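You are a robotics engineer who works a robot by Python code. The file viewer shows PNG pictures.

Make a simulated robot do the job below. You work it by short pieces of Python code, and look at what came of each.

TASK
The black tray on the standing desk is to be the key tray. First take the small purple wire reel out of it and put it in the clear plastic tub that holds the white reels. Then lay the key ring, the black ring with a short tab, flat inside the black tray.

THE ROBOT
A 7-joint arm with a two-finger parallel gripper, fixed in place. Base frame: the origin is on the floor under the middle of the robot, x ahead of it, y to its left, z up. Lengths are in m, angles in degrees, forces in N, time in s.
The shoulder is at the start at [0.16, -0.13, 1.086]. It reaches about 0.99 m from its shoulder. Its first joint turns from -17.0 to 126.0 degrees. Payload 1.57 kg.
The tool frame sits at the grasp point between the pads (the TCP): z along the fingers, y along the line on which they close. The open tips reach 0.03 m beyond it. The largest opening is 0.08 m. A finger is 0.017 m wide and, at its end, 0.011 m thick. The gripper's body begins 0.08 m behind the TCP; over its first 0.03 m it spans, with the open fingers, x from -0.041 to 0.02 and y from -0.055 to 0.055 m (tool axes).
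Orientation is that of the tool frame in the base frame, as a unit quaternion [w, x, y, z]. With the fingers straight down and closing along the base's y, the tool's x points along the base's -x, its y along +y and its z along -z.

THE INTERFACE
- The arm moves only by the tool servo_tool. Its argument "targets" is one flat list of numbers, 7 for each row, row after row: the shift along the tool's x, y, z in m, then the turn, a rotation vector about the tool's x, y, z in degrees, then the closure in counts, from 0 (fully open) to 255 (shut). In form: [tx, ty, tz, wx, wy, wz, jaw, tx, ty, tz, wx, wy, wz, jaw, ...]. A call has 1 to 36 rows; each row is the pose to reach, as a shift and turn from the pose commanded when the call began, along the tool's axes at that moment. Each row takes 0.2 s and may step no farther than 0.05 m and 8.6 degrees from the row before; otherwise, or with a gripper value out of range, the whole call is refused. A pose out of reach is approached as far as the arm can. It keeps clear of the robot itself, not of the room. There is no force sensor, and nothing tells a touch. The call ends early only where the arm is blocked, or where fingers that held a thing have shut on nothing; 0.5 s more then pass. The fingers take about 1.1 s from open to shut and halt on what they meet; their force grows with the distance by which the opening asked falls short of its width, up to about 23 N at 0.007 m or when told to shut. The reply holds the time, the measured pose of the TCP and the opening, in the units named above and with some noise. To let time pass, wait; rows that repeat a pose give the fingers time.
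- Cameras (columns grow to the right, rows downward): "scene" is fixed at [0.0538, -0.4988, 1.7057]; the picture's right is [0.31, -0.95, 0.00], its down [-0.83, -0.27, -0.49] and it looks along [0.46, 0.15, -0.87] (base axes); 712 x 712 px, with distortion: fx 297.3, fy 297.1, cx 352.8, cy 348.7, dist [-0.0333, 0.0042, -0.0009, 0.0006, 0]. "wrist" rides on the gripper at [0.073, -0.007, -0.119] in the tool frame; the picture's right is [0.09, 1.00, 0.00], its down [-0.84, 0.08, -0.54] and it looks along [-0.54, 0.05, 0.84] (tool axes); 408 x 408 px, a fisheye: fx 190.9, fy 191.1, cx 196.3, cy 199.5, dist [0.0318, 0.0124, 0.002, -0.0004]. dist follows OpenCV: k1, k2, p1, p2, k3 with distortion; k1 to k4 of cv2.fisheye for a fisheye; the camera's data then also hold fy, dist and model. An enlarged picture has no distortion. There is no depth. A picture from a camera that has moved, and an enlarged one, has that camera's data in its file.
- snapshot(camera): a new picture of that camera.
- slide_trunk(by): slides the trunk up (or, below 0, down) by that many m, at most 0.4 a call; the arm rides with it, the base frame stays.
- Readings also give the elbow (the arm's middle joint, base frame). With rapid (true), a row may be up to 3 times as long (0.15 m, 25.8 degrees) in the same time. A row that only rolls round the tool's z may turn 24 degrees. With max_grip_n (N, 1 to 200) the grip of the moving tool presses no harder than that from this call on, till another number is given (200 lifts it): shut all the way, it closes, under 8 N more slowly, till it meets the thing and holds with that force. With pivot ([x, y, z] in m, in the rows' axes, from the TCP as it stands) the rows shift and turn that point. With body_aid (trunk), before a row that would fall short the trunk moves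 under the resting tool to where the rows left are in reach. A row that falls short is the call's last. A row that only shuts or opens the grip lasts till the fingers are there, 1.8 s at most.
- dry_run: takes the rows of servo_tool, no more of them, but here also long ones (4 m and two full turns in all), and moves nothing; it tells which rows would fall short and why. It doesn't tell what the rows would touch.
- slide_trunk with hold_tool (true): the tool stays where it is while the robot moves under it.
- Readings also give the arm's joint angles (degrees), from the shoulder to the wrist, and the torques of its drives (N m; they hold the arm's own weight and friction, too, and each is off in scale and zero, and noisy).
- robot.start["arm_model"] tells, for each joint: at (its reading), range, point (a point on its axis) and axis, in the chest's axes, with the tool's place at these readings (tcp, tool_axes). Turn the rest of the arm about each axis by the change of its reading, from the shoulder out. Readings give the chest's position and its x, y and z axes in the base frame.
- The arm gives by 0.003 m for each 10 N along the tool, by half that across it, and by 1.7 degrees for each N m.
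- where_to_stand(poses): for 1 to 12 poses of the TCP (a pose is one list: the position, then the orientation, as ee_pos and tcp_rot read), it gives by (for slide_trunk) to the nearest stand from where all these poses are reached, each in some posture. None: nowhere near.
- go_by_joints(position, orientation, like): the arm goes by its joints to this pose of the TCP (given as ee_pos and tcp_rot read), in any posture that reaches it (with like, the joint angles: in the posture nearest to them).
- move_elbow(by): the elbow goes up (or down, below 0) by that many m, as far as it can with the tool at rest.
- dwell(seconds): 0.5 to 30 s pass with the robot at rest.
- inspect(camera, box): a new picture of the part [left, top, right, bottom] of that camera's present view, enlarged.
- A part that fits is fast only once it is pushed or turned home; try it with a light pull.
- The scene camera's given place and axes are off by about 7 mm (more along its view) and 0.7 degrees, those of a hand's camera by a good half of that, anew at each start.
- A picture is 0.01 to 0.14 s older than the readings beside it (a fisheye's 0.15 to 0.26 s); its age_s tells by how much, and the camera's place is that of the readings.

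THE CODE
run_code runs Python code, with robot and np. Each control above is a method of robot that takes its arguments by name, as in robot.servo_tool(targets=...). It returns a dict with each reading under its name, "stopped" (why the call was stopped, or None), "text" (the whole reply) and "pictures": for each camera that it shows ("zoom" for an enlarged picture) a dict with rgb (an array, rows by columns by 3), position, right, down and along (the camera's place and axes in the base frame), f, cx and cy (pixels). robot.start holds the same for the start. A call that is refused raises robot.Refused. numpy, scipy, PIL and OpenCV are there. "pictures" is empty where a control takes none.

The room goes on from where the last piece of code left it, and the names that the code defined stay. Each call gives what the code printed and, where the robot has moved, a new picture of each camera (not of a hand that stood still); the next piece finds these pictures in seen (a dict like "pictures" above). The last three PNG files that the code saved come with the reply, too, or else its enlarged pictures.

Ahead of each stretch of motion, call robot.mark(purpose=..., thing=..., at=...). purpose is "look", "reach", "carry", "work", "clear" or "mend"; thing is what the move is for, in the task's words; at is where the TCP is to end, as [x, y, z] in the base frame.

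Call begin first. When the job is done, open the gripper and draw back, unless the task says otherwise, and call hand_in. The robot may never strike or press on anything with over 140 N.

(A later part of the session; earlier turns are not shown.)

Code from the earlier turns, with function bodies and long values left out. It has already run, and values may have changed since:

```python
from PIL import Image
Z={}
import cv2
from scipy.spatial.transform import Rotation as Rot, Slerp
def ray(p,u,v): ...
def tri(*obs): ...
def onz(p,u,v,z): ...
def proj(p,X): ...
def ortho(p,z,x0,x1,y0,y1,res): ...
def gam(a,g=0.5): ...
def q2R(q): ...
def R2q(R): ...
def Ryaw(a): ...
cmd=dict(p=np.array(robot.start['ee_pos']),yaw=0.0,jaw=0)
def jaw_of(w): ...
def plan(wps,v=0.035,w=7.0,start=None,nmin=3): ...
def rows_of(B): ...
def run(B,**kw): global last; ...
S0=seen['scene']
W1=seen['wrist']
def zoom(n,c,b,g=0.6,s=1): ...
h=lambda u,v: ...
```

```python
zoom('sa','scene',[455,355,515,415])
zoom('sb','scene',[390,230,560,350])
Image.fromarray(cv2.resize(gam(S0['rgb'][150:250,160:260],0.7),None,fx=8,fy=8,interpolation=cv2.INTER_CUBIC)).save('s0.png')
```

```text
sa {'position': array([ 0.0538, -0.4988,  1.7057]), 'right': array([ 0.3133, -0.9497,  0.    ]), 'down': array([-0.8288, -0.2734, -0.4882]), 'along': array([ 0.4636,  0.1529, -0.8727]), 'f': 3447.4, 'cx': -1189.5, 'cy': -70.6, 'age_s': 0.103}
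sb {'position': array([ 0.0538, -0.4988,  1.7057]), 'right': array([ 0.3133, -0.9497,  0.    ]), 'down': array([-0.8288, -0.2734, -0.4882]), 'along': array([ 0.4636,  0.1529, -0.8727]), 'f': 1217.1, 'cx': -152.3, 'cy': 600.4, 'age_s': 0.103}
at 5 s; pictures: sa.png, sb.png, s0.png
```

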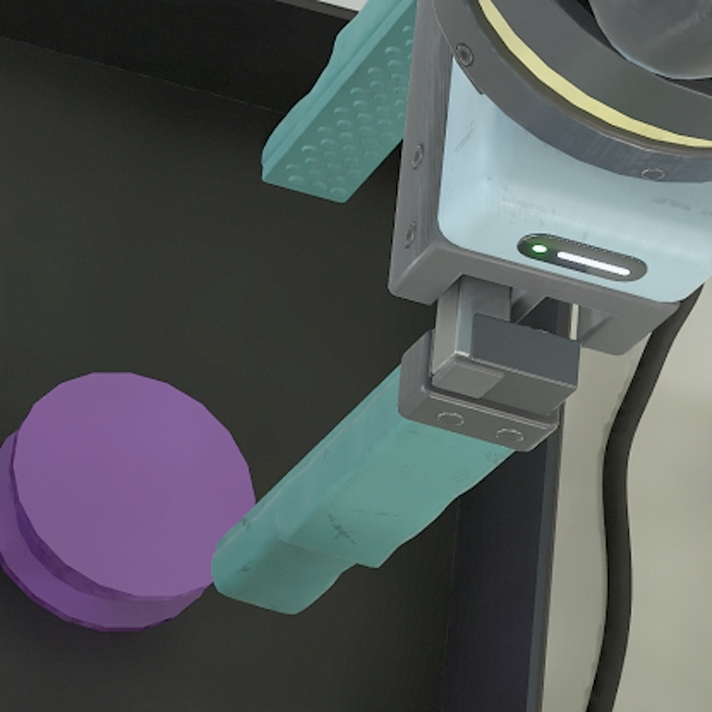

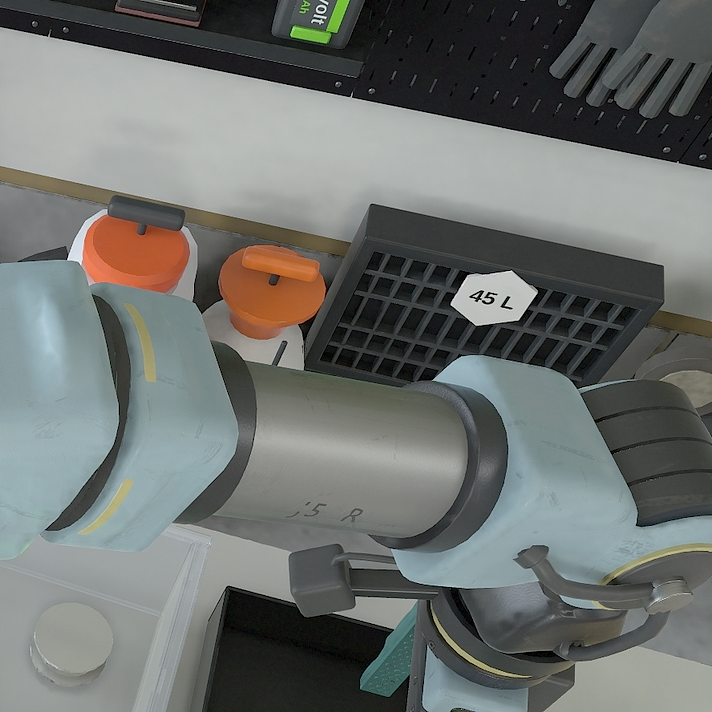

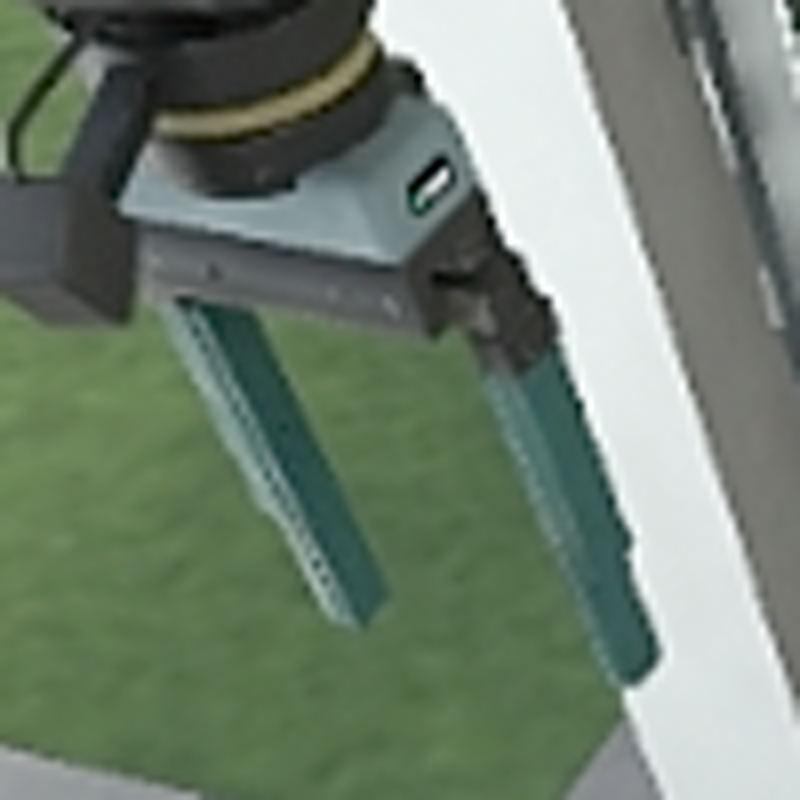

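```python
from scipy.optimize import least_squares
W0=robot.start['pictures']['wrist']
def cen(p,pts,z,hh=False):
    P=np.array([onz(p,*(h(*q) if hh else q),z) for q in pts])
    A=np.c_[2*P[:,:2],np.ones(len(P))];s=np.linalg.lstsq(A,(P[:,:2]**2).sum(1),rcond=None)[0]
    return tuple(proj(p,[s[0],s[1],z]))
def isS(p): return abs(p['position'][2]-1.7057)<1e-3
PTS={
'reel':[(Z['reel'],*proj(Z['reel'],[0.3955,-0.6923,0.985])),(Z['w1'],*cen(Z['w1'],[(315,358),(527,348),(417,245),(426,457)],0.99,True))],
'trayNL':[(Z['s1'],52,543),(Z['wa'],*h(548,512))],
'trayFL':[(Z['s1'],147,62),(Z['wc'],*h(221,156))],
'tubNR':[(Z['tray'],283,496),(Z['wa'],*h(552,398))],
'wfar':[(Z['tub'],461,342),(Z['wb'],*cen(Z['wb'],[(110,305),(283,200),(228,111),(168,382),(150,142),(250,316)],0.99,True)),(Z['w0'],132,292)],
'wnear':[(Z['tub'],372,613),(Z['wa'],*cen(Z['wa'],[(550,105),(722,175),(660,287),(575,0),(660,0),(590,240)],0.99,True)),(Z['w0'],54,153)],
'L1':[(Z['sb'],493,297),(Z['wc'],*h(470,524)),(W0,66,233.5)],
'L2':[(Z['tray'],576,47),(Z['wc'],*h(288,431)),(W0,85,208)],
'c1':[(Z['sb'],371,204),(Z['wc'],*h(684,415))],
'c2':[(Z['sb'],663,266),(Z['wc'],*h(453,649))],
'st1':[(Z['sb'],273,283),(Z['wc'],*h(592,311))],
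'st2':[(Z['sb'],140,233),(Z['wb'],*h(684,561))],
'tubNL':[(Z['tub'],80,655),(Z['w0'],154,116)],
}
T0=(np.array(robot.start['ee_pos']),q2R(robot.start['tcp_rot']));T1=(np.array(last['ee_pos']),q2R(last['tcp_rot']))
s8=lambda u,v:(160+(u+.5)/8-.5,150+(v+.5)/8-.5)
TIPS=[(T1,1,1,Z['sa'],262,179),(T1,-1,1,Z['sa'],343,203),(T1,1,1,Z['w1'],*h(637,492)),(T1,-1,1,Z['w1'],*h(616,572)),(T1,1,-1,Z['w1'],*h(160,454)),(T1,-1,-1,Z['w1'],*h(168,535)),(T0,1,1,S0,*s8(362,628)),(T0,-1,1,S0,*s8(388,592))]
def corr(p,x):
    c=x[:6] if isS(p) else x[6:12]
    M=np.c_[p['right'],p['down'],p['along']];M2=M@Rot.from_rotvec(c[3:]).as_matrix()
    q=dict(p);q['position']=p['position']+M@c[:3];q['right'],q['down'],q['along']=M2.T
    return q
def BA(Lsig=0.002):
    names=list(PTS);X0=np.array([tri(*PTS[n])[0] for n in names])
    def loc(p,u,v):
        o,d=ray(p,u,v);return np.linalg.solve(np.c_[p['right'],p['down'],p['along']],d)
    OB=[(i,p,loc(p,u,v)) for i,n in enumerate(names) for p,u,v in PTS[n]]
    TB=[(T,a,b,p,loc(p,u,v)) for T,a,b,p,u,v in TIPS]
    def e(p,l,X,x,rigid=False):
        q=corr(p,x);d=np.c_[q['right'],q['down'],q['along']]@l;v=X-q['position'];r=np.linalg.norm(v)
        s=0.0012 if isS(p) else (0.002 if rigid else np.hypot(0.003,0.0006/r))
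        if 'model' in p: s*=1.6
        return np.cross(d,v/r)/s
    def res(x):
        X=x[15:].reshape(-1,3)
        o=[e(p,l,X[i],x) for i,p,l in OB]+[e(p,l,T[0]+T[1].apply([a*x[12],b*x[13],x[14]]),x,True) for T,a,b,p,l in TB]
        o+=[x[:3]/[.004,.004,.007],x[3:6]/.008,x[6:9]/[.0025,.0025,.004],x[9:12]/.005,(x[12:15]-[.0085,.0402,.03])/[.001,.003,Lsig]]
        return np.concatenate(o)
    s=least_squares(res,np.r_[np.zeros(12),.0085,.04,.03,X0.ravel()],x_scale=0.01)
    sd=np.sqrt(np.diag(np.linalg.inv(s.jac.T@s.jac)))
    print('cost',s.cost,'\nscene',s.x[:6],'\nwrist',s.x[6:12],'\nfinger',s.x[12:15],sd[12:15])
    for i,n in enumerate(names): print(n,s.x[15+3*i:18+3*i],sd[15+3*i:18+3*i])
    print(np.linalg.norm(s.fun.reshape(-1,3),axis=1).round(1))
    return s.x
xc=BA();BA(0.01);
```

```text
cost 9.267613687630964 
scene [-0.0024 -0.0023  0.0058  0.0058  0.0006  0.0037] 
wrist [ 0.0037  0.0003  0.0073 -0.0003 -0.0056  0.0023] 
finger [0.0081 0.0415 0.0284] [0.0002 0.0006 0.0017]
reel [ 0.3998 -0.686   0.9875] [0.001  0.0014 0.0039]
trayNL [ 0.2822 -0.6066  1.0124] [0.0008 0.001  0.0029]
trayFL [ 0.5168 -0.6061  1.012 ] [0.0043 0.0012 0.0072]
tubNR [ 0.2669 -0.5641  0.9636] [0.0009 0.001  0.0031]
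wfar [ 0.4621 -0.519   0.9877] [0.0011 0.001  0.0031]
wnear [ 0.3234 -0.5125  0.9879] [0.0008 0.0009 0.0029]
L1 [ 1.4295 -0.9579  0.4793] [0.0162 0.0072 0.0132]
L2 [ 1.4335 -0.9595  0.1285] [0.0209 0.0092 0.0222]
c1 [ 1.4977 -0.7713  0.5286] [0.0307 0.0066 0.0229]
c2 [ 1.511  -1.153   0.5191] [0.0314 0.0152 0.024 ]
st1 [ 1.3939 -0.6775  0.4516] [0.0324 0.0052 0.028 ]
st2 [ 1.3436 -0.4841  0.5319] [0.0227 0.0032 0.0188]
tubNL [ 0.276  -0.3975  0.9591] [0.0012 0.0011 0.0035]
[0.1 0.1 0.2 0.2 0.3 0.3 0.3 0.4 1.  0.8 0.9 0.6 0.6 1.1 0.1 0.1 0.2 0.1
 0.3 0.1 0.1 0.1 0.  0.  0.1 0.2 0.1 0.2 0.  0.1 0.8 0.5 0.3 0.8 0.6 0.8
 0.4 0.7 1.2 0.9 2.4 1.2 1. ]
cost 8.304060942460172 
scene [-0.0023 -0.0035  0.003   0.0062  0.0006  0.0039] 
wrist [ 0.0037  0.002   0.0052 -0.0003 -0.0056  0.0026] 
finger [0.0081 0.0413 0.025 ] [0.0002 0.0006 0.003 ]
reel [ 0.3999 -0.6863  0.9903] [0.001  0.0014 0.0044]
trayNL [ 0.2822 -0.6068  1.015 ] [0.0008 0.001  0.0034]
trayFL [ 0.5172 -0.6065  1.0143] [0.0043 0.0012 0.0074]
tubNR [ 0.267  -0.5644  0.9662] [0.0009 0.001  0.0037]
wfar [ 0.4623 -0.5192  0.9901] [0.0011 0.001  0.0036]
wnear [ 0.3235 -0.5127  0.9905] [0.0008 0.0009 0.0034]
L1 [ 1.4308 -0.9587  0.4813] [0.0163 0.0072 0.0133]
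L2 [ 1.4349 -0.9602  0.1304] [0.0209 0.0092 0.0223]
c1 [ 1.5003 -0.7721  0.53  ] [0.0309 0.0067 0.023 ]
c2 [ 1.5124 -1.154   0.5212] [0.0314 0.0152 0.024 ]
st1 [ 1.3968 -0.6782  0.4523] [0.0326 0.0052 0.0281]
st2 [ 1.346  -0.4843  0.5332] [0.0228 0.0032 0.0189]
tubNL [ 0.2761 -0.3976  0.9615] [0.0012 0.0011 0.0039]
[0.  0.  0.2 0.2 0.3 0.2 0.3 0.3 1.  0.8 0.9 0.5 0.5 1.1 0.1 0.1 0.2 0.2
 0.3 0.1 0.  0.1 0.  0.1 0.1 0.2 0.1 0.2 0.  0.1 0.7 0.4 0.4 0.8 0.6 0.9
 0.3 0.6 1.1 0.9 2.1 1.2 0.8]
at 5 s; pictures: none, as the robot has not moved
```

```python
robot.mark(purpose='reach',thing='small purple wire reel',at=[0.3998,-0.686,1.001])
run(plan([((0.3985,-0.6852,1.04),-90,0),((0.3987,-0.685,1.0008),-90,0)],v=0.025))
T2=(np.array(last['ee_pos']),q2R(last['tcp_rot']))
zoom('w2','wrist',[120,110,270,260],s=2)
zoom('s2','scene',[430,360,510,440])
```

```text
t: 6.3
ee_pos: [0.3978, -0.6863, 1.0]
tcp_rot: [-0.002, 0.707, 0.708, -0.001]
width: 0.0803
joint angles: [67.7, 38.1, 1.5, 83.3, -1.4, 58.8, 24.1]
joint torques: [0.38, -16.8, 0.31, -9.92, 0.02, 0.01, -0.03]
elbow: [0.2694, -0.388, 1.378]
joints allow a turn about the tool's z of: [190.0, -230.0]
trunk travel left (down, up): [-0.661, 0.129]
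chest position: [0.1607, 0.0001, 1.0871]
chest axes: [[1.0, 0.0, -0.0004], [0.0, 1.0, 0.0005], [0.0004, -0.0005, 1.0]] 
stopped None cmd {'p': array([ 0.3987, -0.685 ,  1.0008]), 'yaw': np.float64(-90.0), 'jaw': np.float64(0.0)}
w2 {'position': array([ 0.3906, -0.6122,  1.1195]), 'right': array([ 0.9957,  0.0924, -0.0047]), 'down': array([ 0.0803, -0.8382,  0.5394]), 'along': array([ 0.0459, -0.5375, -0.842 ]), 'f': 460.7, 'cx': 207.8, 'cy': 246.5, 'age_s': 0.176}
s2 {'position': array([ 0.0538, -0.4988,  1.7057]), 'right': array([ 0.3133, -0.9497,  0.    ]), 'down': array([-0.8288, -0.2734, -0.4882]), 'along': array([ 0.4636,  0.1529, -0.8727]), 'f': 2590.2, 'cx': -674.3, 'cy': -97.1, 'age_s': 0.082}
at 6 s; pictures: scene, wrist, w2.png, s2.png
```

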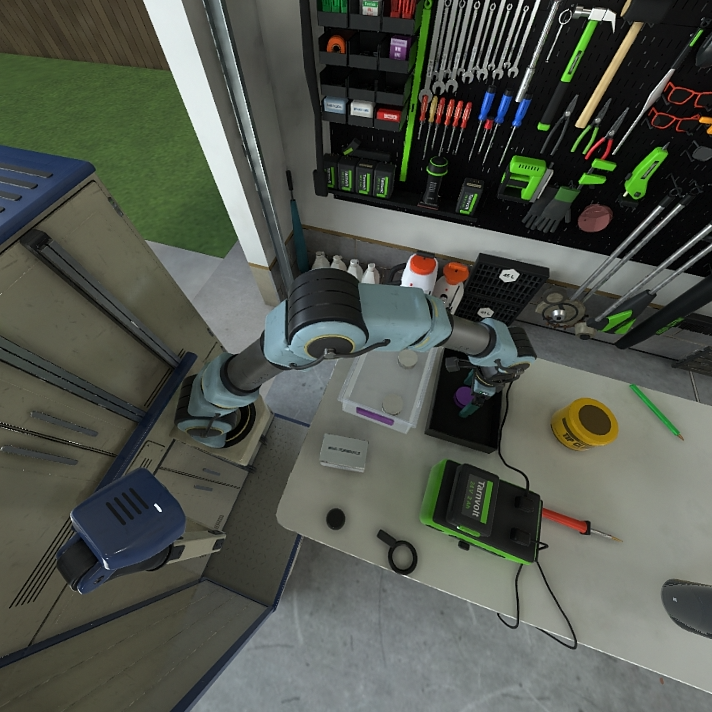

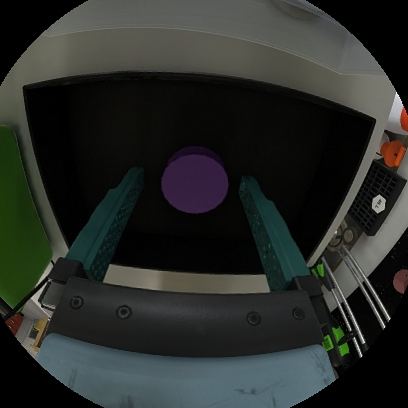

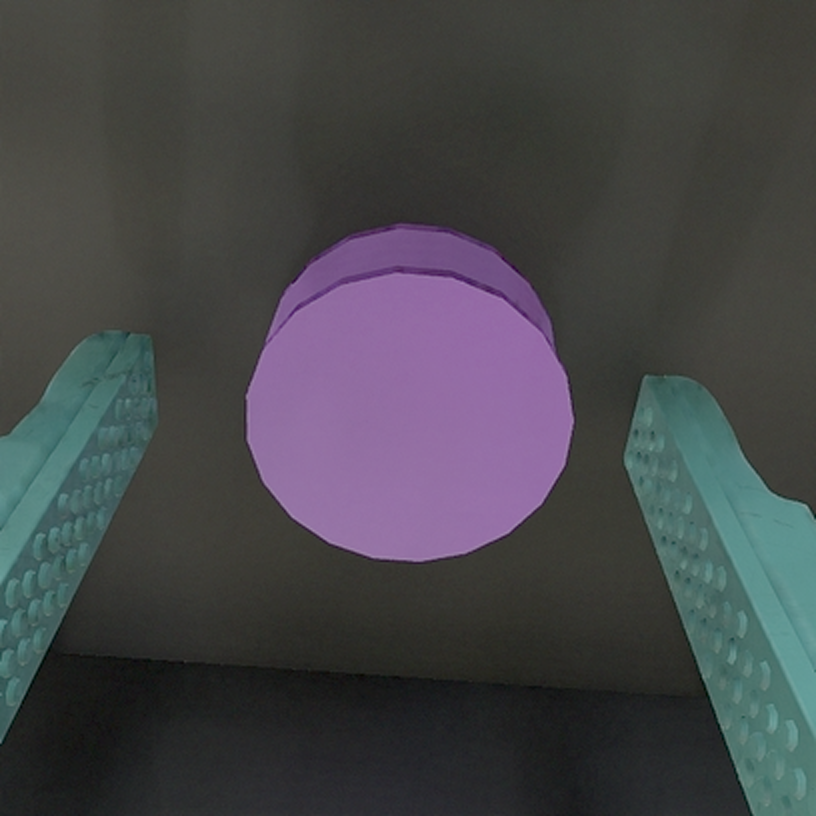

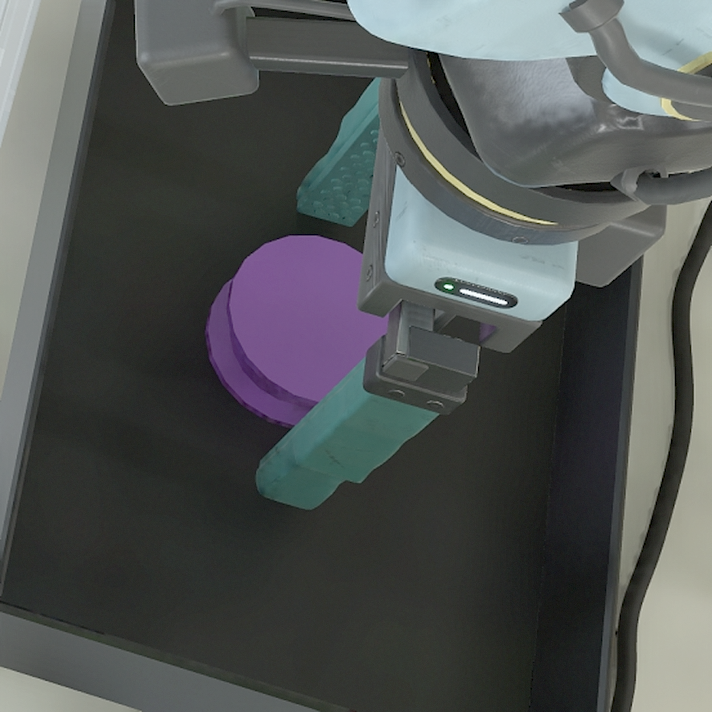

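```python
PTS['reel'].append((Z['w2'],*cen(Z['w2'],[(246,415),(574,420),(402,273),(415,562)],0.988,True)))
PTS['trayNL'].append((seen['wrist'],23,86));PTS['trayFL'].append((seen['wrist'],376,119))
TIPS+=[(T2,1,1,Z['s2'],297,210),(T2,-1,1,Z['s2'],352,226)]
xc=BA()
C=lambda n:corr(Z[n],xc)
for z in (0.984,0.988,0.992):
    a=[onz(C('w1'),*h(*q),z) for q in [(315,358),(527,348)]];b=[onz(C('w2'),*h(*q),z) for q in [(246,415),(574,420)]]
    print(z,np.linalg.norm(a[0]-a[1]),np.linalg.norm(b[0]-b[1]))
print('top edge',onz(C('w2'),*h(402,273),0.988))
for z in (0.962,0.966,0.97): print(onz(C('w2'),*h(404,223),z))
print('tub bottom',[onz(C('tray'),u,v,0.963) for u,v in [(50,410),(283,496),(368,195),(166,130)]])
print('tub top',[onz(C('tray'),u,v,1.056) for u,v in [(46,362),(308,462),(398,124),(172,62)]])
```

```text
cost 13.390231998679461 
scene [-0.0025 -0.0021  0.006   0.0059  0.0001  0.0044] 
wrist [ 0.0037  0.0003  0.0071  0.0001 -0.0058  0.0024] 
finger [0.0081 0.0416 0.0284] [0.0002 0.0005 0.0017]
reel [ 0.3992 -0.6856  0.9872] [0.0006 0.0012 0.003 ]
trayNL [ 0.2821 -0.6065  1.0108] [0.0008 0.0009 0.0025]
trayFL [ 0.5212 -0.6062  1.0049] [0.0027 0.001  0.0043]
tubNR [ 0.2666 -0.5637  0.9633] [0.0008 0.0009 0.003 ]
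wfar [ 0.4619 -0.5186  0.9878] [0.0011 0.0009 0.003 ]
wnear [ 0.3232 -0.5121  0.988 ] [0.0007 0.0009 0.0028]
L1 [ 1.4265 -0.9566  0.4809] [0.016  0.0069 0.0131]
L2 [ 1.4302 -0.9578  0.1313] [0.0206 0.0089 0.022 ]
c1 [ 1.4941 -0.7703  0.5307] [0.0305 0.0065 0.0228]
c2 [ 1.5059 -1.1504  0.522 ] [0.0311 0.0149 0.0237]
st1 [ 1.3911 -0.6768  0.4534] [0.0322 0.005  0.0279]
st2 [ 1.3423 -0.4837  0.5326] [0.0225 0.0031 0.0188]
tubNL [ 0.2756 -0.3972  0.9598] [0.0012 0.0011 0.0034]
[0.2 0.7 0.8 0.6 0.9 1.2 0.7 1.  0.6 0.2 0.3 1.  0.8 0.7 0.6 0.5 1.  0.1
 0.1 0.1 0.1 0.2 0.1 0.  0.  0.  0.  0.2 0.3 0.2 0.3 0.1 0.2 1.1 1.1 0.3
 0.8 0.6 0.9 0.4 0.8 0.8 1.  1.2 0.9 2.3 1.3 1. ]
0.984 0.05300085483886734 0.05209758182280286
0.988 0.052039923067470094 0.05049111923412243
0.992 0.051078991296072795 0.04888465664544194
top edge [ 0.3955 -0.6598  0.988 ]
[ 0.3953 -0.6604  0.962 ]
[ 0.3953 -0.6592  0.966 ]
[ 0.3953 -0.658   0.97  ]
tub bottom [array([ 0.2744, -0.3972,  0.963 ]), array([ 0.2666, -0.5639,  0.963 ]), array([ 0.5107, -0.5746,  0.963 ]), array([ 0.5196, -0.4106,  0.963 ])]
tub top [array([ 0.2752, -0.3972,  1.056 ]), array([ 0.2643, -0.5648,  1.056 ]), array([ 0.5161, -0.5738,  1.056 ]), array([ 0.5185, -0.4094,  1.056 ])]
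at 6 s; pictures: none, as the robot has not moved
```

```python
robot.mark(purpose='reach',thing='small purple wire reel',at=[0.3992,-0.686,1.001])
run(np.array([list(cmd['p'])+[cmd['yaw'],255]]),max_grip_n=15)
zoom('w3','wrist',[120,110,270,260],s=2)
```

```text
t: 7.9
ee_pos: [0.3979, -0.687, 1.0023]
tcp_rot: [-0.001, 0.707, 0.708, 0.0]
width: 0.0493
joint angles: [67.9, 38.1, 1.6, 83.3, -1.1, 58.8, 23.9]
joint torques: [-0.54, -15.92, 0.33, -9.87, 0.0, -0.2, 0.04]
elbow: [0.2666, -0.3881, 1.3783]
joints allow a turn about the tool's z of: [190.0, -230.0]
trunk travel left (down, up): [-0.661, 0.129]
chest position: [0.1607, 0.0002, 1.0871]
chest axes: [[1.0, 0.0, -0.0003], [0.0, 1.0, 0.0005], [0.0003, -0.0005, 1.0]] 
stopped None cmd {'p': array([ 0.3987, -0.685 ,  1.0008]), 'yaw': np.float64(-90.0), 'jaw': np.float64(255.0)}
w3 {'position': array([ 0.3909, -0.6127,  1.1215]), 'right': array([ 0.9955,  0.0944, -0.0013]), 'down': array([ 0.0802, -0.8377,  0.5401]), 'along': array([ 0.05  , -0.5378, -0.8416]), 'f': 460.7, 'cx': 207.8, 'cy': 246.5, 'age_s': 0.179}
at 8 s; pictures: scene, wrist, w3.png
```

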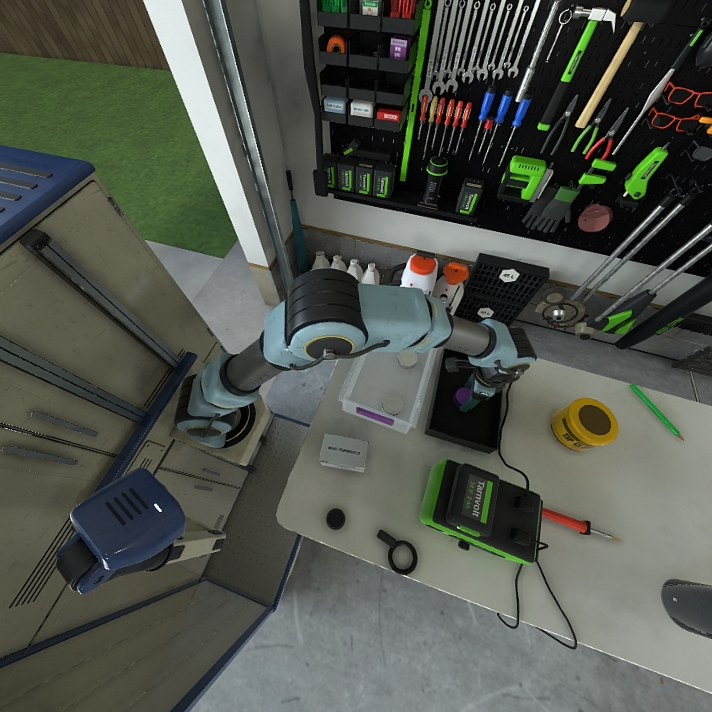

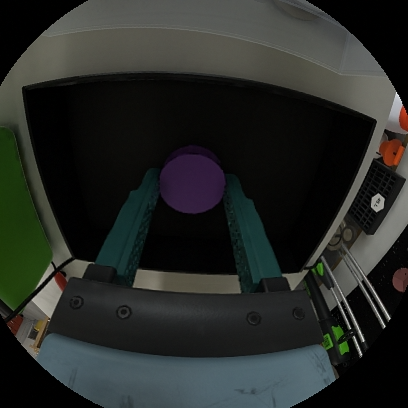

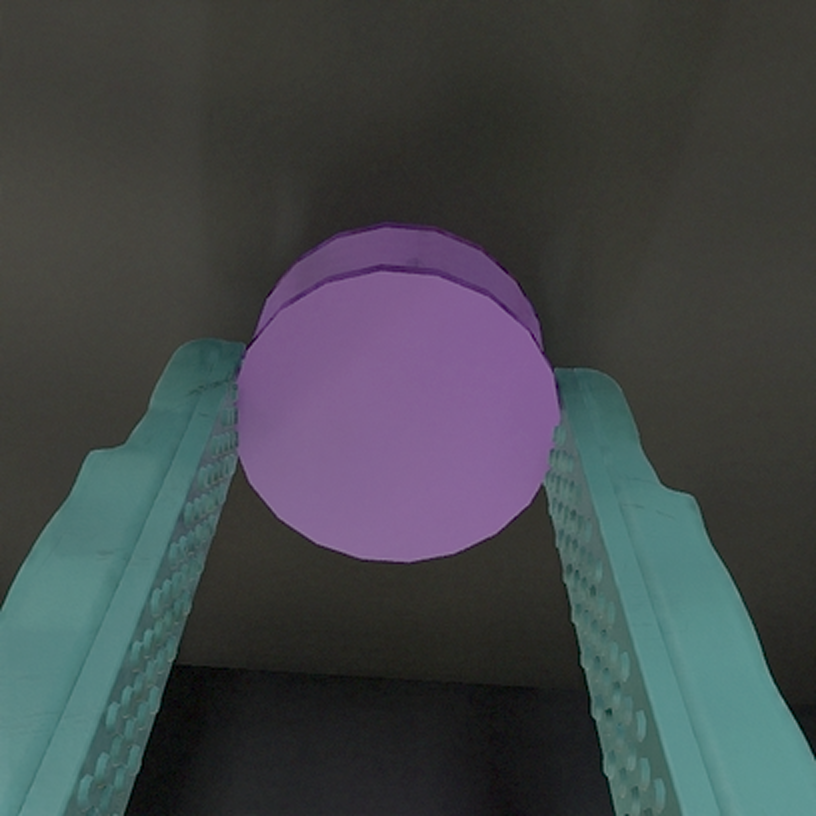

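```python
B=plan([((0.3987,-0.685,1.06),-90,255),((0.398,-0.645,1.118),-90,255),((0.397,-0.57,1.132),-90,255),((0.396,-0.495,1.116),-90,255),((0.395,-0.457,1.06),-90,255),((0.395,-0.457,1.0015),-90,255)],v=0.03)
print(B[:,:3]);print(robot.dry_run(targets=rows_of(B))['text'])
robot.mark(purpose='carry',thing='small purple wire reel',at=[0.395,-0.458,1.0015])
run(B)
zoom('w4','wrist',[120,110,270,260],s=2)
zoom('s4','scene',[335,320,445,430])
```

```text
[[ 0.3987 -0.685   1.0098]
 [ 0.3987 -0.685   1.031 ]
 [ 0.3987 -0.685   1.0599]
 [ 0.3985 -0.6747  1.0894]
 [ 0.3981 -0.6527  1.1136]
 [ 0.3978 -0.6283  1.1236]
 [ 0.3974 -0.5974  1.13  ]
 [ 0.3969 -0.5661  1.1319]
 [ 0.3966 -0.5344  1.1282]
 [ 0.3962 -0.5049  1.1201]
 [ 0.3957 -0.4818  1.1064]
 [ 0.3952 -0.462   1.0793]
 [ 0.395  -0.457   1.0505]
 [ 0.395  -0.457   1.0248]
 [ 0.395  -0.457   1.008 ]
 [ 0.395  -0.457   1.0015]]
every row is in reach
t: 11.6
ee_pos: [0.3938, -0.4562, 1.0016]
tcp_rot: [0.0, 0.707, 0.708, 0.0]
width: 0.0493
joint angles: [58.9, 13.9, 5.0, 124.4, -1.7, 41.7, 37.2]
joint torques: [-0.49, -9.9, 0.42, -8.71, -0.03, -0.01, 0.07]
elbow: [0.2324, -0.2444, 1.4668]
joints allow a turn about the tool's z of: [200.0, -270.0]
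trunk travel left (down, up): [-0.661, 0.129]
chest position: [0.1607, 0.0005, 1.0874]
chest axes: [[1.0, 0.0, -0.0004], [0.0, 1.0, 0.0002], [0.0004, -0.0002, 1.0]] 
stopped None cmd {'p': array([ 0.395 , -0.457 ,  1.0015]), 'yaw': np.float64(-90.0), 'jaw': np.float64(255.0)}
w4 {'position': array([ 0.3873, -0.3823,  1.1227]), 'right': array([0.9956, 0.093 , 0.0008]), 'down': array([ 0.0778, -0.8372,  0.5413]), 'along': array([ 0.051 , -0.5389, -0.8408]), 'f': 460.7, 'cx': 207.8, 'cy': 246.5, 'age_s': 0.201}
s4 {'position': array([ 0.0538, -0.4988,  1.7057]), 'right': array([ 0.3133, -0.9497,  0.    ]), 'down': array([-0.8288, -0.2734, -0.4882]), 'along': array([ 0.4636,  0.1529, -0.8727]), 'f': 1913.1, 'cx': 115.0, 'cy': 184.9, 'age_s': 0.074}
at 12 s; pictures: scene, wrist, w4.png, s4.png
```

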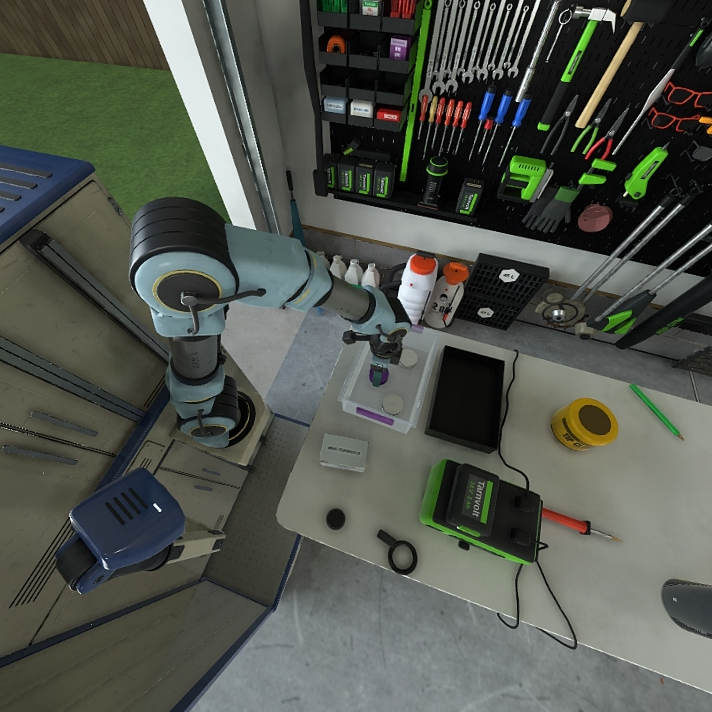

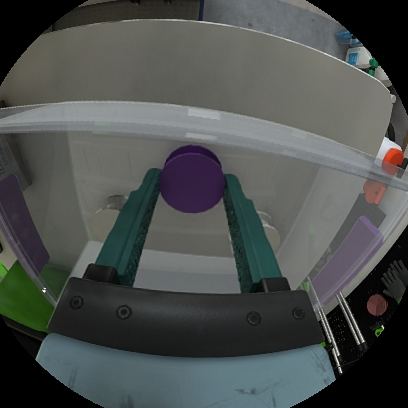

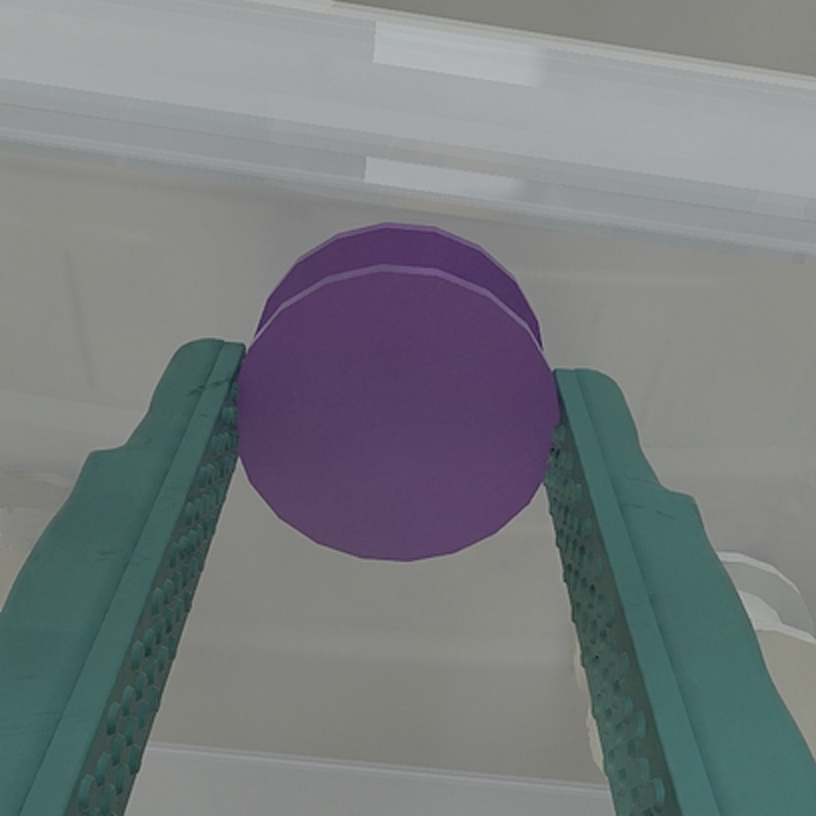

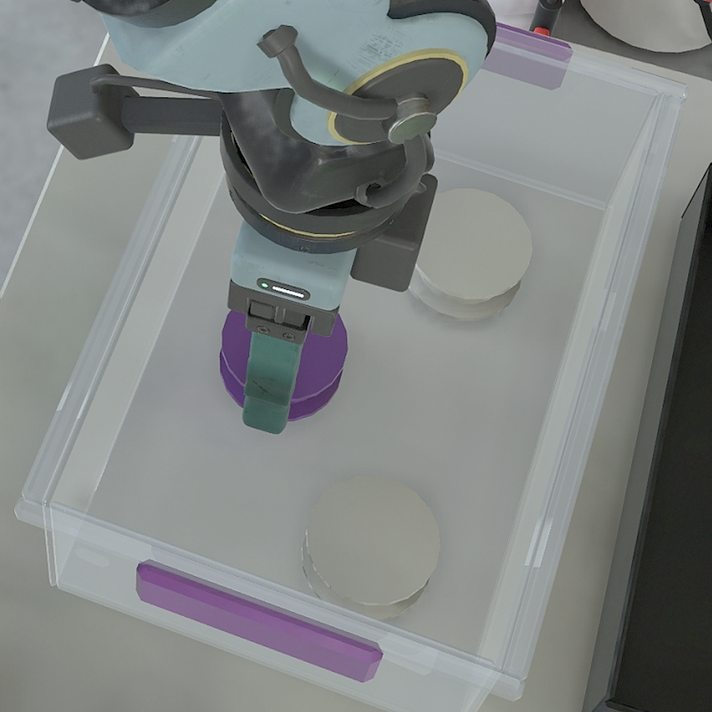

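```python
def r3(u,v,z=0.967):
    X=[0.09-v*0.0002,-0.53-u*0.0002,0.967];return onz(C('ring2'),*proj(Z['ring2'],X),z)
print('ring c',r3(463,411),'tab c',r3(258,298),'ends',r3(160,273),r3(355,322))
robot.mark(purpose='clear',thing='small purple wire reel',at=[0.395,-0.457,1.105])
B=np.vstack([[list(cmd['p'])+[-90,25]],plan([((0.395,-0.457,1.105),-90,25)],v=0.035,start=dict(cmd,jaw=25))])
run(B)
B=plan([((0.33,-0.475,1.135),-92,25),((0.20,-0.52,1.135),-97,25),((0.07,-0.57,1.10),-103,25),((0.032,-0.583,1.05),-104,25)],v=0.038)
d=robot.dry_run(targets=rows_of(B))['text'];print(d)
if 'every row' in d and not last['stopped']:
    robot.mark(purpose='reach',thing='key ring',at=[0.032,-0.583,1.05])
    run(B)
    T5=(np.array(last['ee_pos']),q2R(last['tcp_rot']))
    zoom('w5','wrist',[130,100,260,230],s=2)
    zoom('s5','scene',[350,490,450,590])
```

```text
ring c [ 0.015 -0.615  0.967] tab c [ 0.0376 -0.5744  0.967 ] ends [ 0.0427 -0.5549  0.967 ] [ 0.0328 -0.5936  0.967 ]
t: 14.2
ee_pos: [0.3937, -0.4544, 1.1058]
tcp_rot: [0.0, 0.707, 0.708, -0.001]
width: 0.0726
joint angles: [58.8, 5.2, 4.7, 116.3, -0.4, 58.5, 36.1]
joint torques: [0.12, -8.35, 0.24, -10.72, -0.04, 0.15, -0.01]
elbow: [0.2015, -0.1912, 1.484]
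joints allow a turn about the tool's z of: [130.0, -210.0]
trunk travel left (down, up): [-0.661, 0.129]
chest position: [0.1607, 0.0005, 1.0874]
chest axes: [[1.0, 0.0, -0.0003], [0.0, 1.0, 0.0002], [0.0003, -0.0002, 1.0]] 
stopped None cmd {'p': array([ 0.395, -0.457,  1.105]), 'yaw': np.float64(-90.0), 'jaw': np.float64(25.0)}
every row is in reach
t: 17.4
ee_pos: [0.0292, -0.5825, 1.05]
tcp_rot: [0.001, 0.788, 0.615, 0.0]
width: 0.0726
joint angles: [92.5, 18.4, -16.3, 108.8, 6.3, 53.6, -7.8]
joint torques: [-0.48, -11.69, -0.85, -9.46, -0.13, -0.06, 0.03]
elbow: [0.1425, -0.291, 1.4556]
joints allow a turn about the tool's z of: [230.0, -170.0]
trunk travel left (down, up): [-0.661, 0.129]
chest position: [0.1604, 0.0003, 1.0867]
chest axes: [[1.0, 0.0, -0.0001], [0.0, 1.0, 0.0003], [0.0001, -0.0003, 1.0]] 
stopped None cmd {'p': array([ 0.032, -0.583,  1.05 ]), 'yaw': np.float64(-104.0), 'jaw': np.float64(25.0)}
w5 {'position': array([ 0.0429, -0.5081,  1.1703]), 'right': array([ 0.9885, -0.1511,  0.0008]), 'down': array([-0.1273, -0.8296,  0.5436]), 'along': array([-0.0815, -0.5375, -0.8394]), 'f': 529.0, 'cx': 208.2, 'cy': 315.9, 'age_s': 0.195}
s5 {'position': array([ 0.0538, -0.4988,  1.7057]), 'right': array([ 0.3133, -0.9497,  0.    ]), 'down': array([-0.8288, -0.2734, -0.4882]), 'along': array([ 0.4636,  0.1529, -0.8727]), 'f': 2009.8, 'cx': 29.6, 'cy': -964.7, 'age_s': 0.101}
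at 17 s; pictures: scene, wrist, w5.png, s5.png
```

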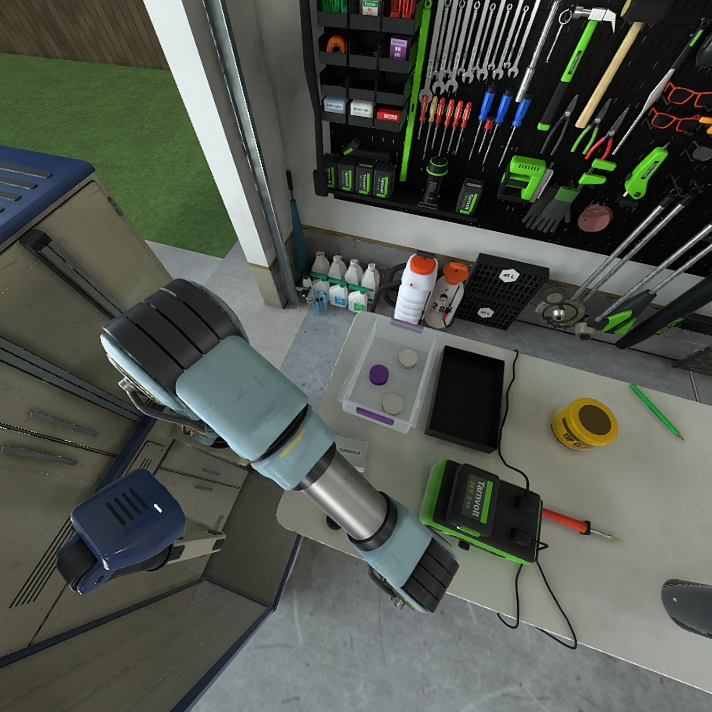

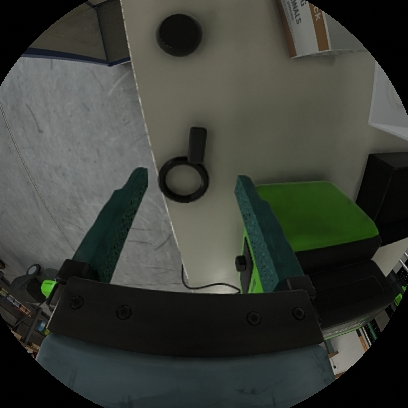

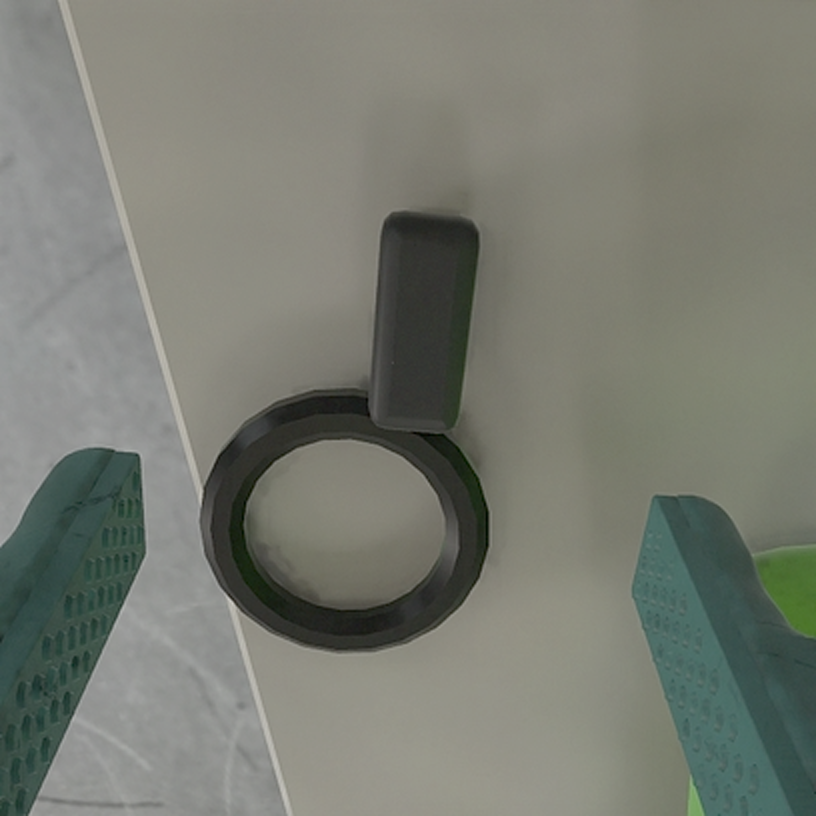

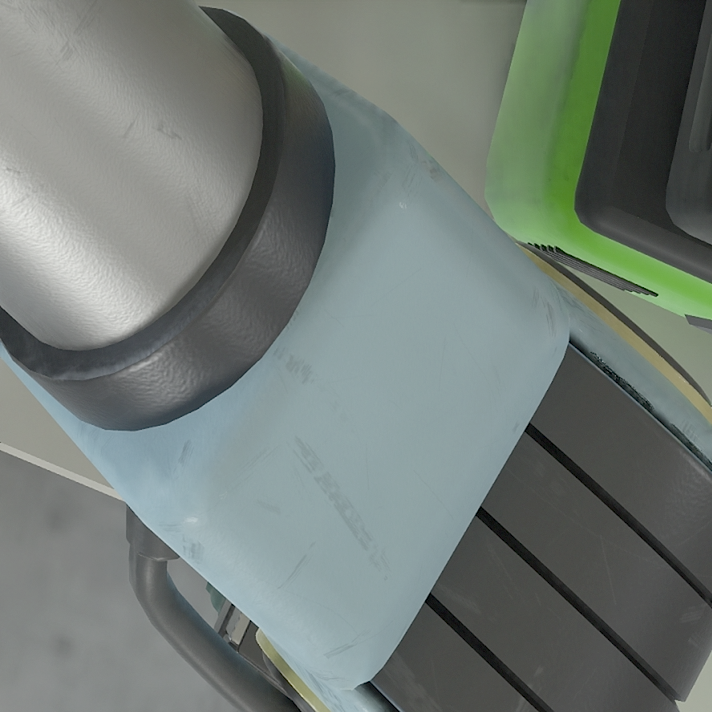

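```python
W5=seen['wrist']
for i in range(3):
    r=robot.snapshot(camera='wrist');print(r['pictures']['wrist']['position'],r.get('ee_pos'),r.get('t'))
zoom('w5b','wrist',[150,120,235,205],g=0.45,s=2)
zoom('w5c','wrist',[270,0,408,200],g=0.6,s=2)
a=gam(ortho(C('w5b'),0.967,-0.03,0.07,-0.66,-0.54,0.0002),.5);b=gam(ortho(C('ring2'),0.967,-0.03,0.07,-0.66,-0.54,0.0002),.5)
Image.fromarray(np.hstack([a,b])).save('cmp.png')
def circ(p,pts,z,hh=False):
    P=np.array([onz(p,*(h(*q) if hh else q),z) for q in pts])
    A=np.c_[2*P[:,:2],np.ones(len(P))];s=np.linalg.lstsq(A,(P[:,:2]**2).sum(1),rcond=None)[0]
    return np.array([s[0],s[1],2*np.sqrt(s[2]+s[0]**2+s[1]**2)])
for z in (0.96,0.965,0.97):
    print(z,circ(C('w5'),[(201,520),(489,520),(345,389),(345,652)],z,True),circ(C('ring2'),[(238,428),(578,450),(400,237),(418,651)],z))
```

```text
[ 0.0429 -0.5081  1.1703] None None
[ 0.0429 -0.5081  1.1703] None None
[ 0.0429 -0.5081  1.1703] None None
w5b {'position': array([ 0.0429, -0.5081,  1.1703]), 'right': array([ 0.9885, -0.1511,  0.0008]), 'down': array([-0.1273, -0.8296,  0.5436]), 'along': array([-0.0815, -0.5375, -0.8394]), 'f': 854.7, 'cx': 222.9, 'cy': 382.4, 'age_s': 0.195}
w5c {'position': array([ 0.0429, -0.5081,  1.1703]), 'right': array([ 0.9885, -0.1511,  0.0008]), 'down': array([-0.1273, -0.8296,  0.5436]), 'along': array([-0.0815, -0.5375, -0.8394]), 'f': 189.9, 'cx': 0.5, 'cy': 407.1, 'age_s': 0.195}
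0.96 [ 0.0135 -0.6151  0.063 ] [ 0.0148 -0.616   0.0615]
0.965 [ 0.0143 -0.6126  0.0614] [ 0.0151 -0.6152  0.0611]
0.97 [ 0.0151 -0.6101  0.0599] [ 0.0154 -0.6144  0.0607]
at 17 s; pictures: w5b.png, w5c.png, cmp.png
```

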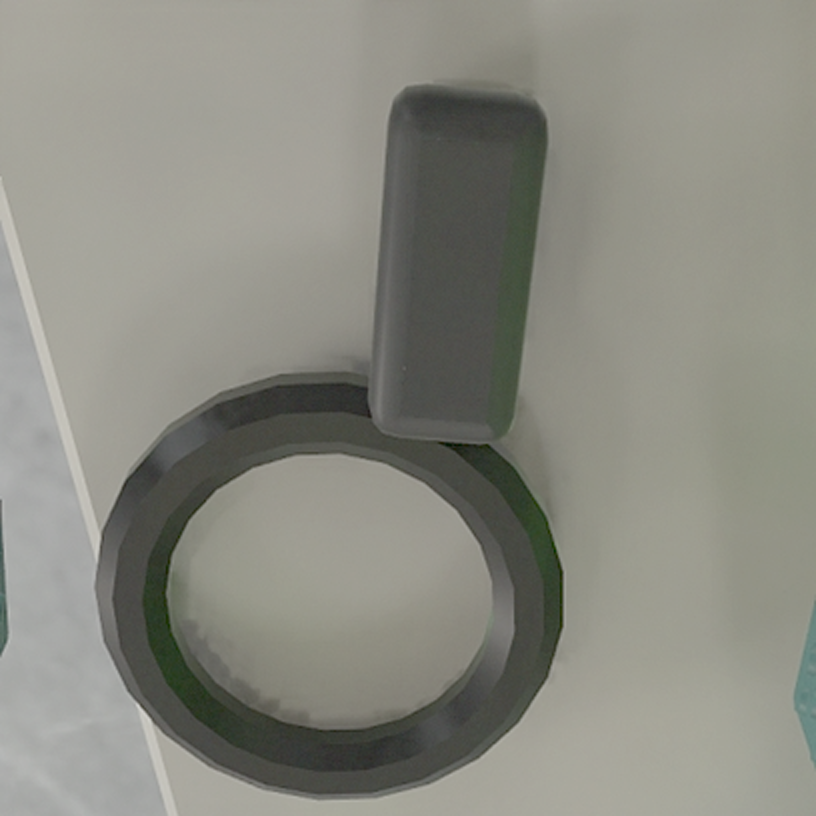

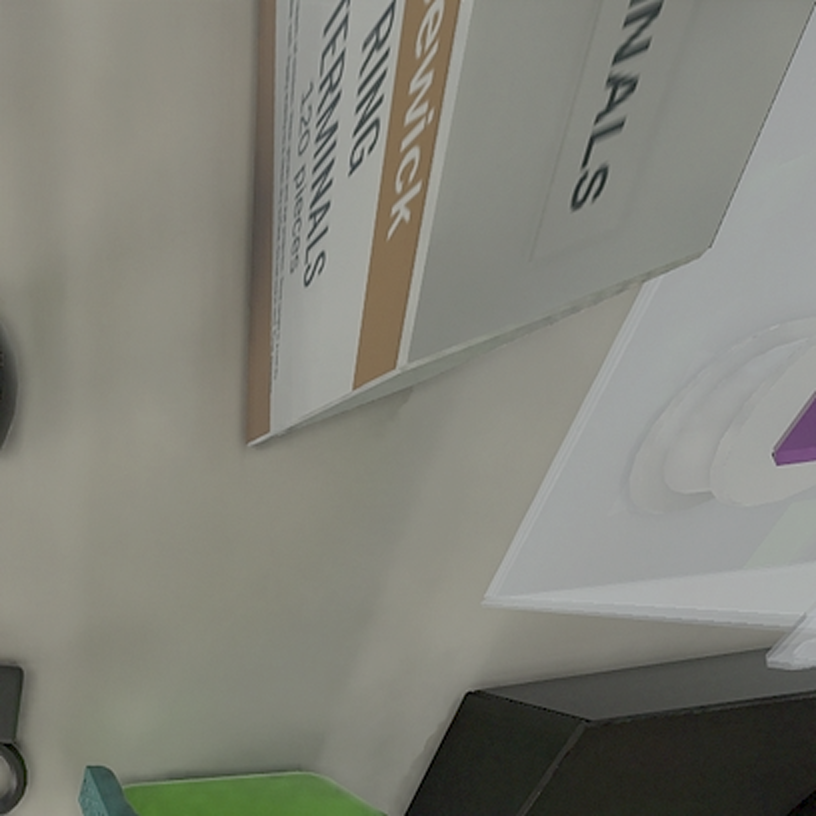

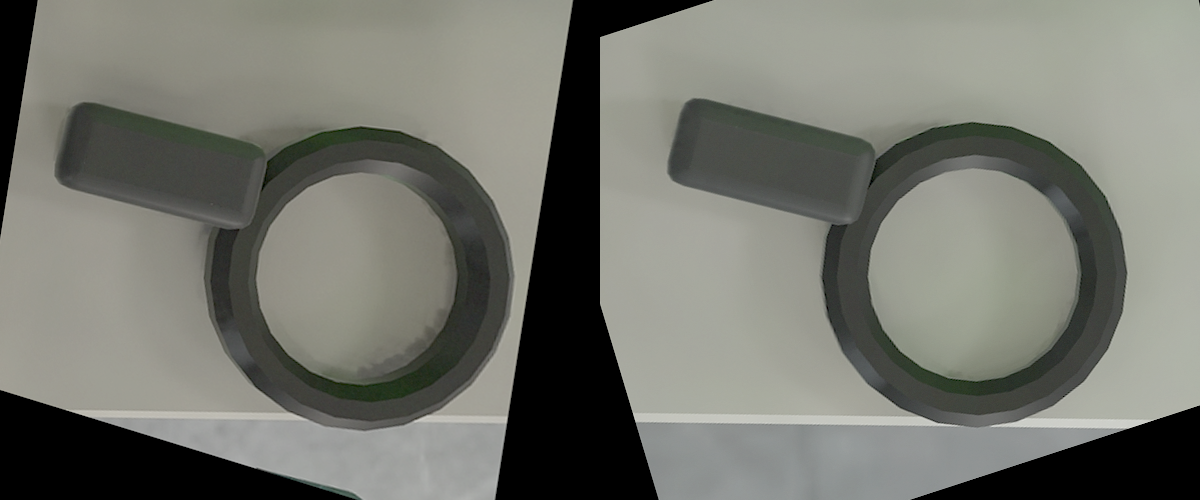

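```python
PTS['tubNR'].append((Z['w5c'],*h(483,603)))
PTS['trayNL'].append((Z['w5c'],*h(586,722)))
PTS['trayNLb']=[(Z['s1'],27,578),(Z['w5c'],*h(468,692))]
PTS['boxb']=[(Z['ring'],274,13),(Z['w5c'],*h(248,444))]
PTS['boxt']=[(Z['tray'],142,521),(Z['w5c'],*h(711,248))]
def addcirc(name,obs,z):
    for k,dv in enumerate([(1,0),(-1,0)]):
        L=[]
        for n,pts,hh in obs:
            c=circ(C(n),pts,z,hh);L.append((Z[n],*proj(C(n),[c[0]+dv[0]*c[2]/2,c[1]+dv[1]*c[2]/2,z])))
        PTS[name+str(k)]=L
addcirc('ring',[('w5',[(201,520),(489,520),(345,389),(345,652)],True),('ring2',[(238,428),(578,450),(400,237),(418,651)],False)],0.965)
addcirc('reel',[('w1',[(315,358),(527,348),(417,245),(426,457)],True),('w2',[(246,415),(574,420),(402,273),(415,562)],True),('reel',[(325,209),(369,209),(413,222),(455,247),(488,280),(510,320),(519,362),(514,404),(493,441),(461,465),(420,478),(375,477),(329,463),(288,437),(255,402),(234,361),(227,319),(234,278),(254,245),(285,221)],False)],0.986)
xc=BA()
zoom('w5d','wrist',[230,150,400,330],g=0.6,s=2)
```

```text
cost 18.878193912421192 
scene [-0.0054 -0.0021  0.0051  0.006   0.0032  0.0059] 
wrist [ 0.0038  0.0001  0.0079 -0.0017 -0.0066  0.0049] 
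finger [0.0081 0.0413 0.0283] [0.0002 0.0005 0.0017]
reel [ 0.3993 -0.6863  0.9858] [0.0006 0.0012 0.0029]
trayNL [ 0.2814 -0.6064  1.008 ] [0.0007 0.0009 0.0022]
trayFL [ 0.522  -0.6068  1.0034] [0.0026 0.0009 0.0041]
tubNR [ 0.2664 -0.5632  0.9601] [0.0008 0.0009 0.0023]
wfar [ 0.4626 -0.5188  0.986 ] [0.001  0.0009 0.0028]
wnear [ 0.3233 -0.5118  0.9858] [0.0007 0.0009 0.0025]
L1 [ 1.4303 -0.962   0.4785] [0.016  0.0066 0.013 ]
L2 [ 1.4363 -0.9647  0.125 ] [0.0205 0.0085 0.022 ]
c1 [ 1.4969 -0.7747  0.5295] [0.0303 0.0062 0.0225]
c2 [ 1.5081 -1.1562  0.5212] [0.031  0.0147 0.0234]
st1 [ 1.3938 -0.6808  0.4519] [0.0319 0.0047 0.0276]
st2 [ 1.3462 -0.4869  0.5302] [0.0223 0.0026 0.0186]
tubNL [ 0.2756 -0.3963  0.9583] [0.0011 0.001  0.0033]
trayNLb [ 0.2803 -0.6065  0.9596] [0.0015 0.0012 0.0033]
boxb [ 0.1476 -0.4888  0.9597] [0.0014 0.0009 0.0043]
boxt [ 0.207  -0.4798  1.0272] [0.0012 0.0009 0.0027]
ring0 [ 0.0446 -0.6147  0.9614] [0.0007 0.0018 0.005 ]
ring1 [-0.0172 -0.6144  0.9618] [0.0012 0.0018 0.0047]
reel0 [ 0.4254 -0.6866  0.9853] [0.0009 0.0013 0.0033]
reel1 [ 0.3734 -0.6863  0.9857] [0.0005 0.0011 0.0027]
[0.3 0.9 0.7 1.2 1.1 0.8 0.9 0.7 0.9 0.4 0.6 0.3 0.8 0.8 0.7 0.3 0.4 0.3
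 0.7 0.1 0.1 0.3 0.1 0.1 0.1 0.  0.  0.  0.  0.2 0.3 0.2 0.3 0.1 0.2 0.1
 0.1 0.8 0.8 0.1 0.2 0.3 0.3 0.1 0.1 1.1 1.1 0.5 0.6 0.4 0.2 1.2 1.2 0.7
 0.9 0.3 1.1 0.6 1.1 0.8 1.1 1.6 1.1 2.5 1.7 1. ]
w5d {'position': array([ 0.0429, -0.5081,  1.1703]), 'right': array([ 0.9885, -0.1511,  0.0008]), 'down': array([-0.1273, -0.8296,  0.5436]), 'along': array([-0.0815, -0.5375, -0.8394]), 'f': 160.0, 'cx': 64.7, 'cy': 64.7, 'age_s': 0.195}
at 17 s; pictures: w5d.png
```

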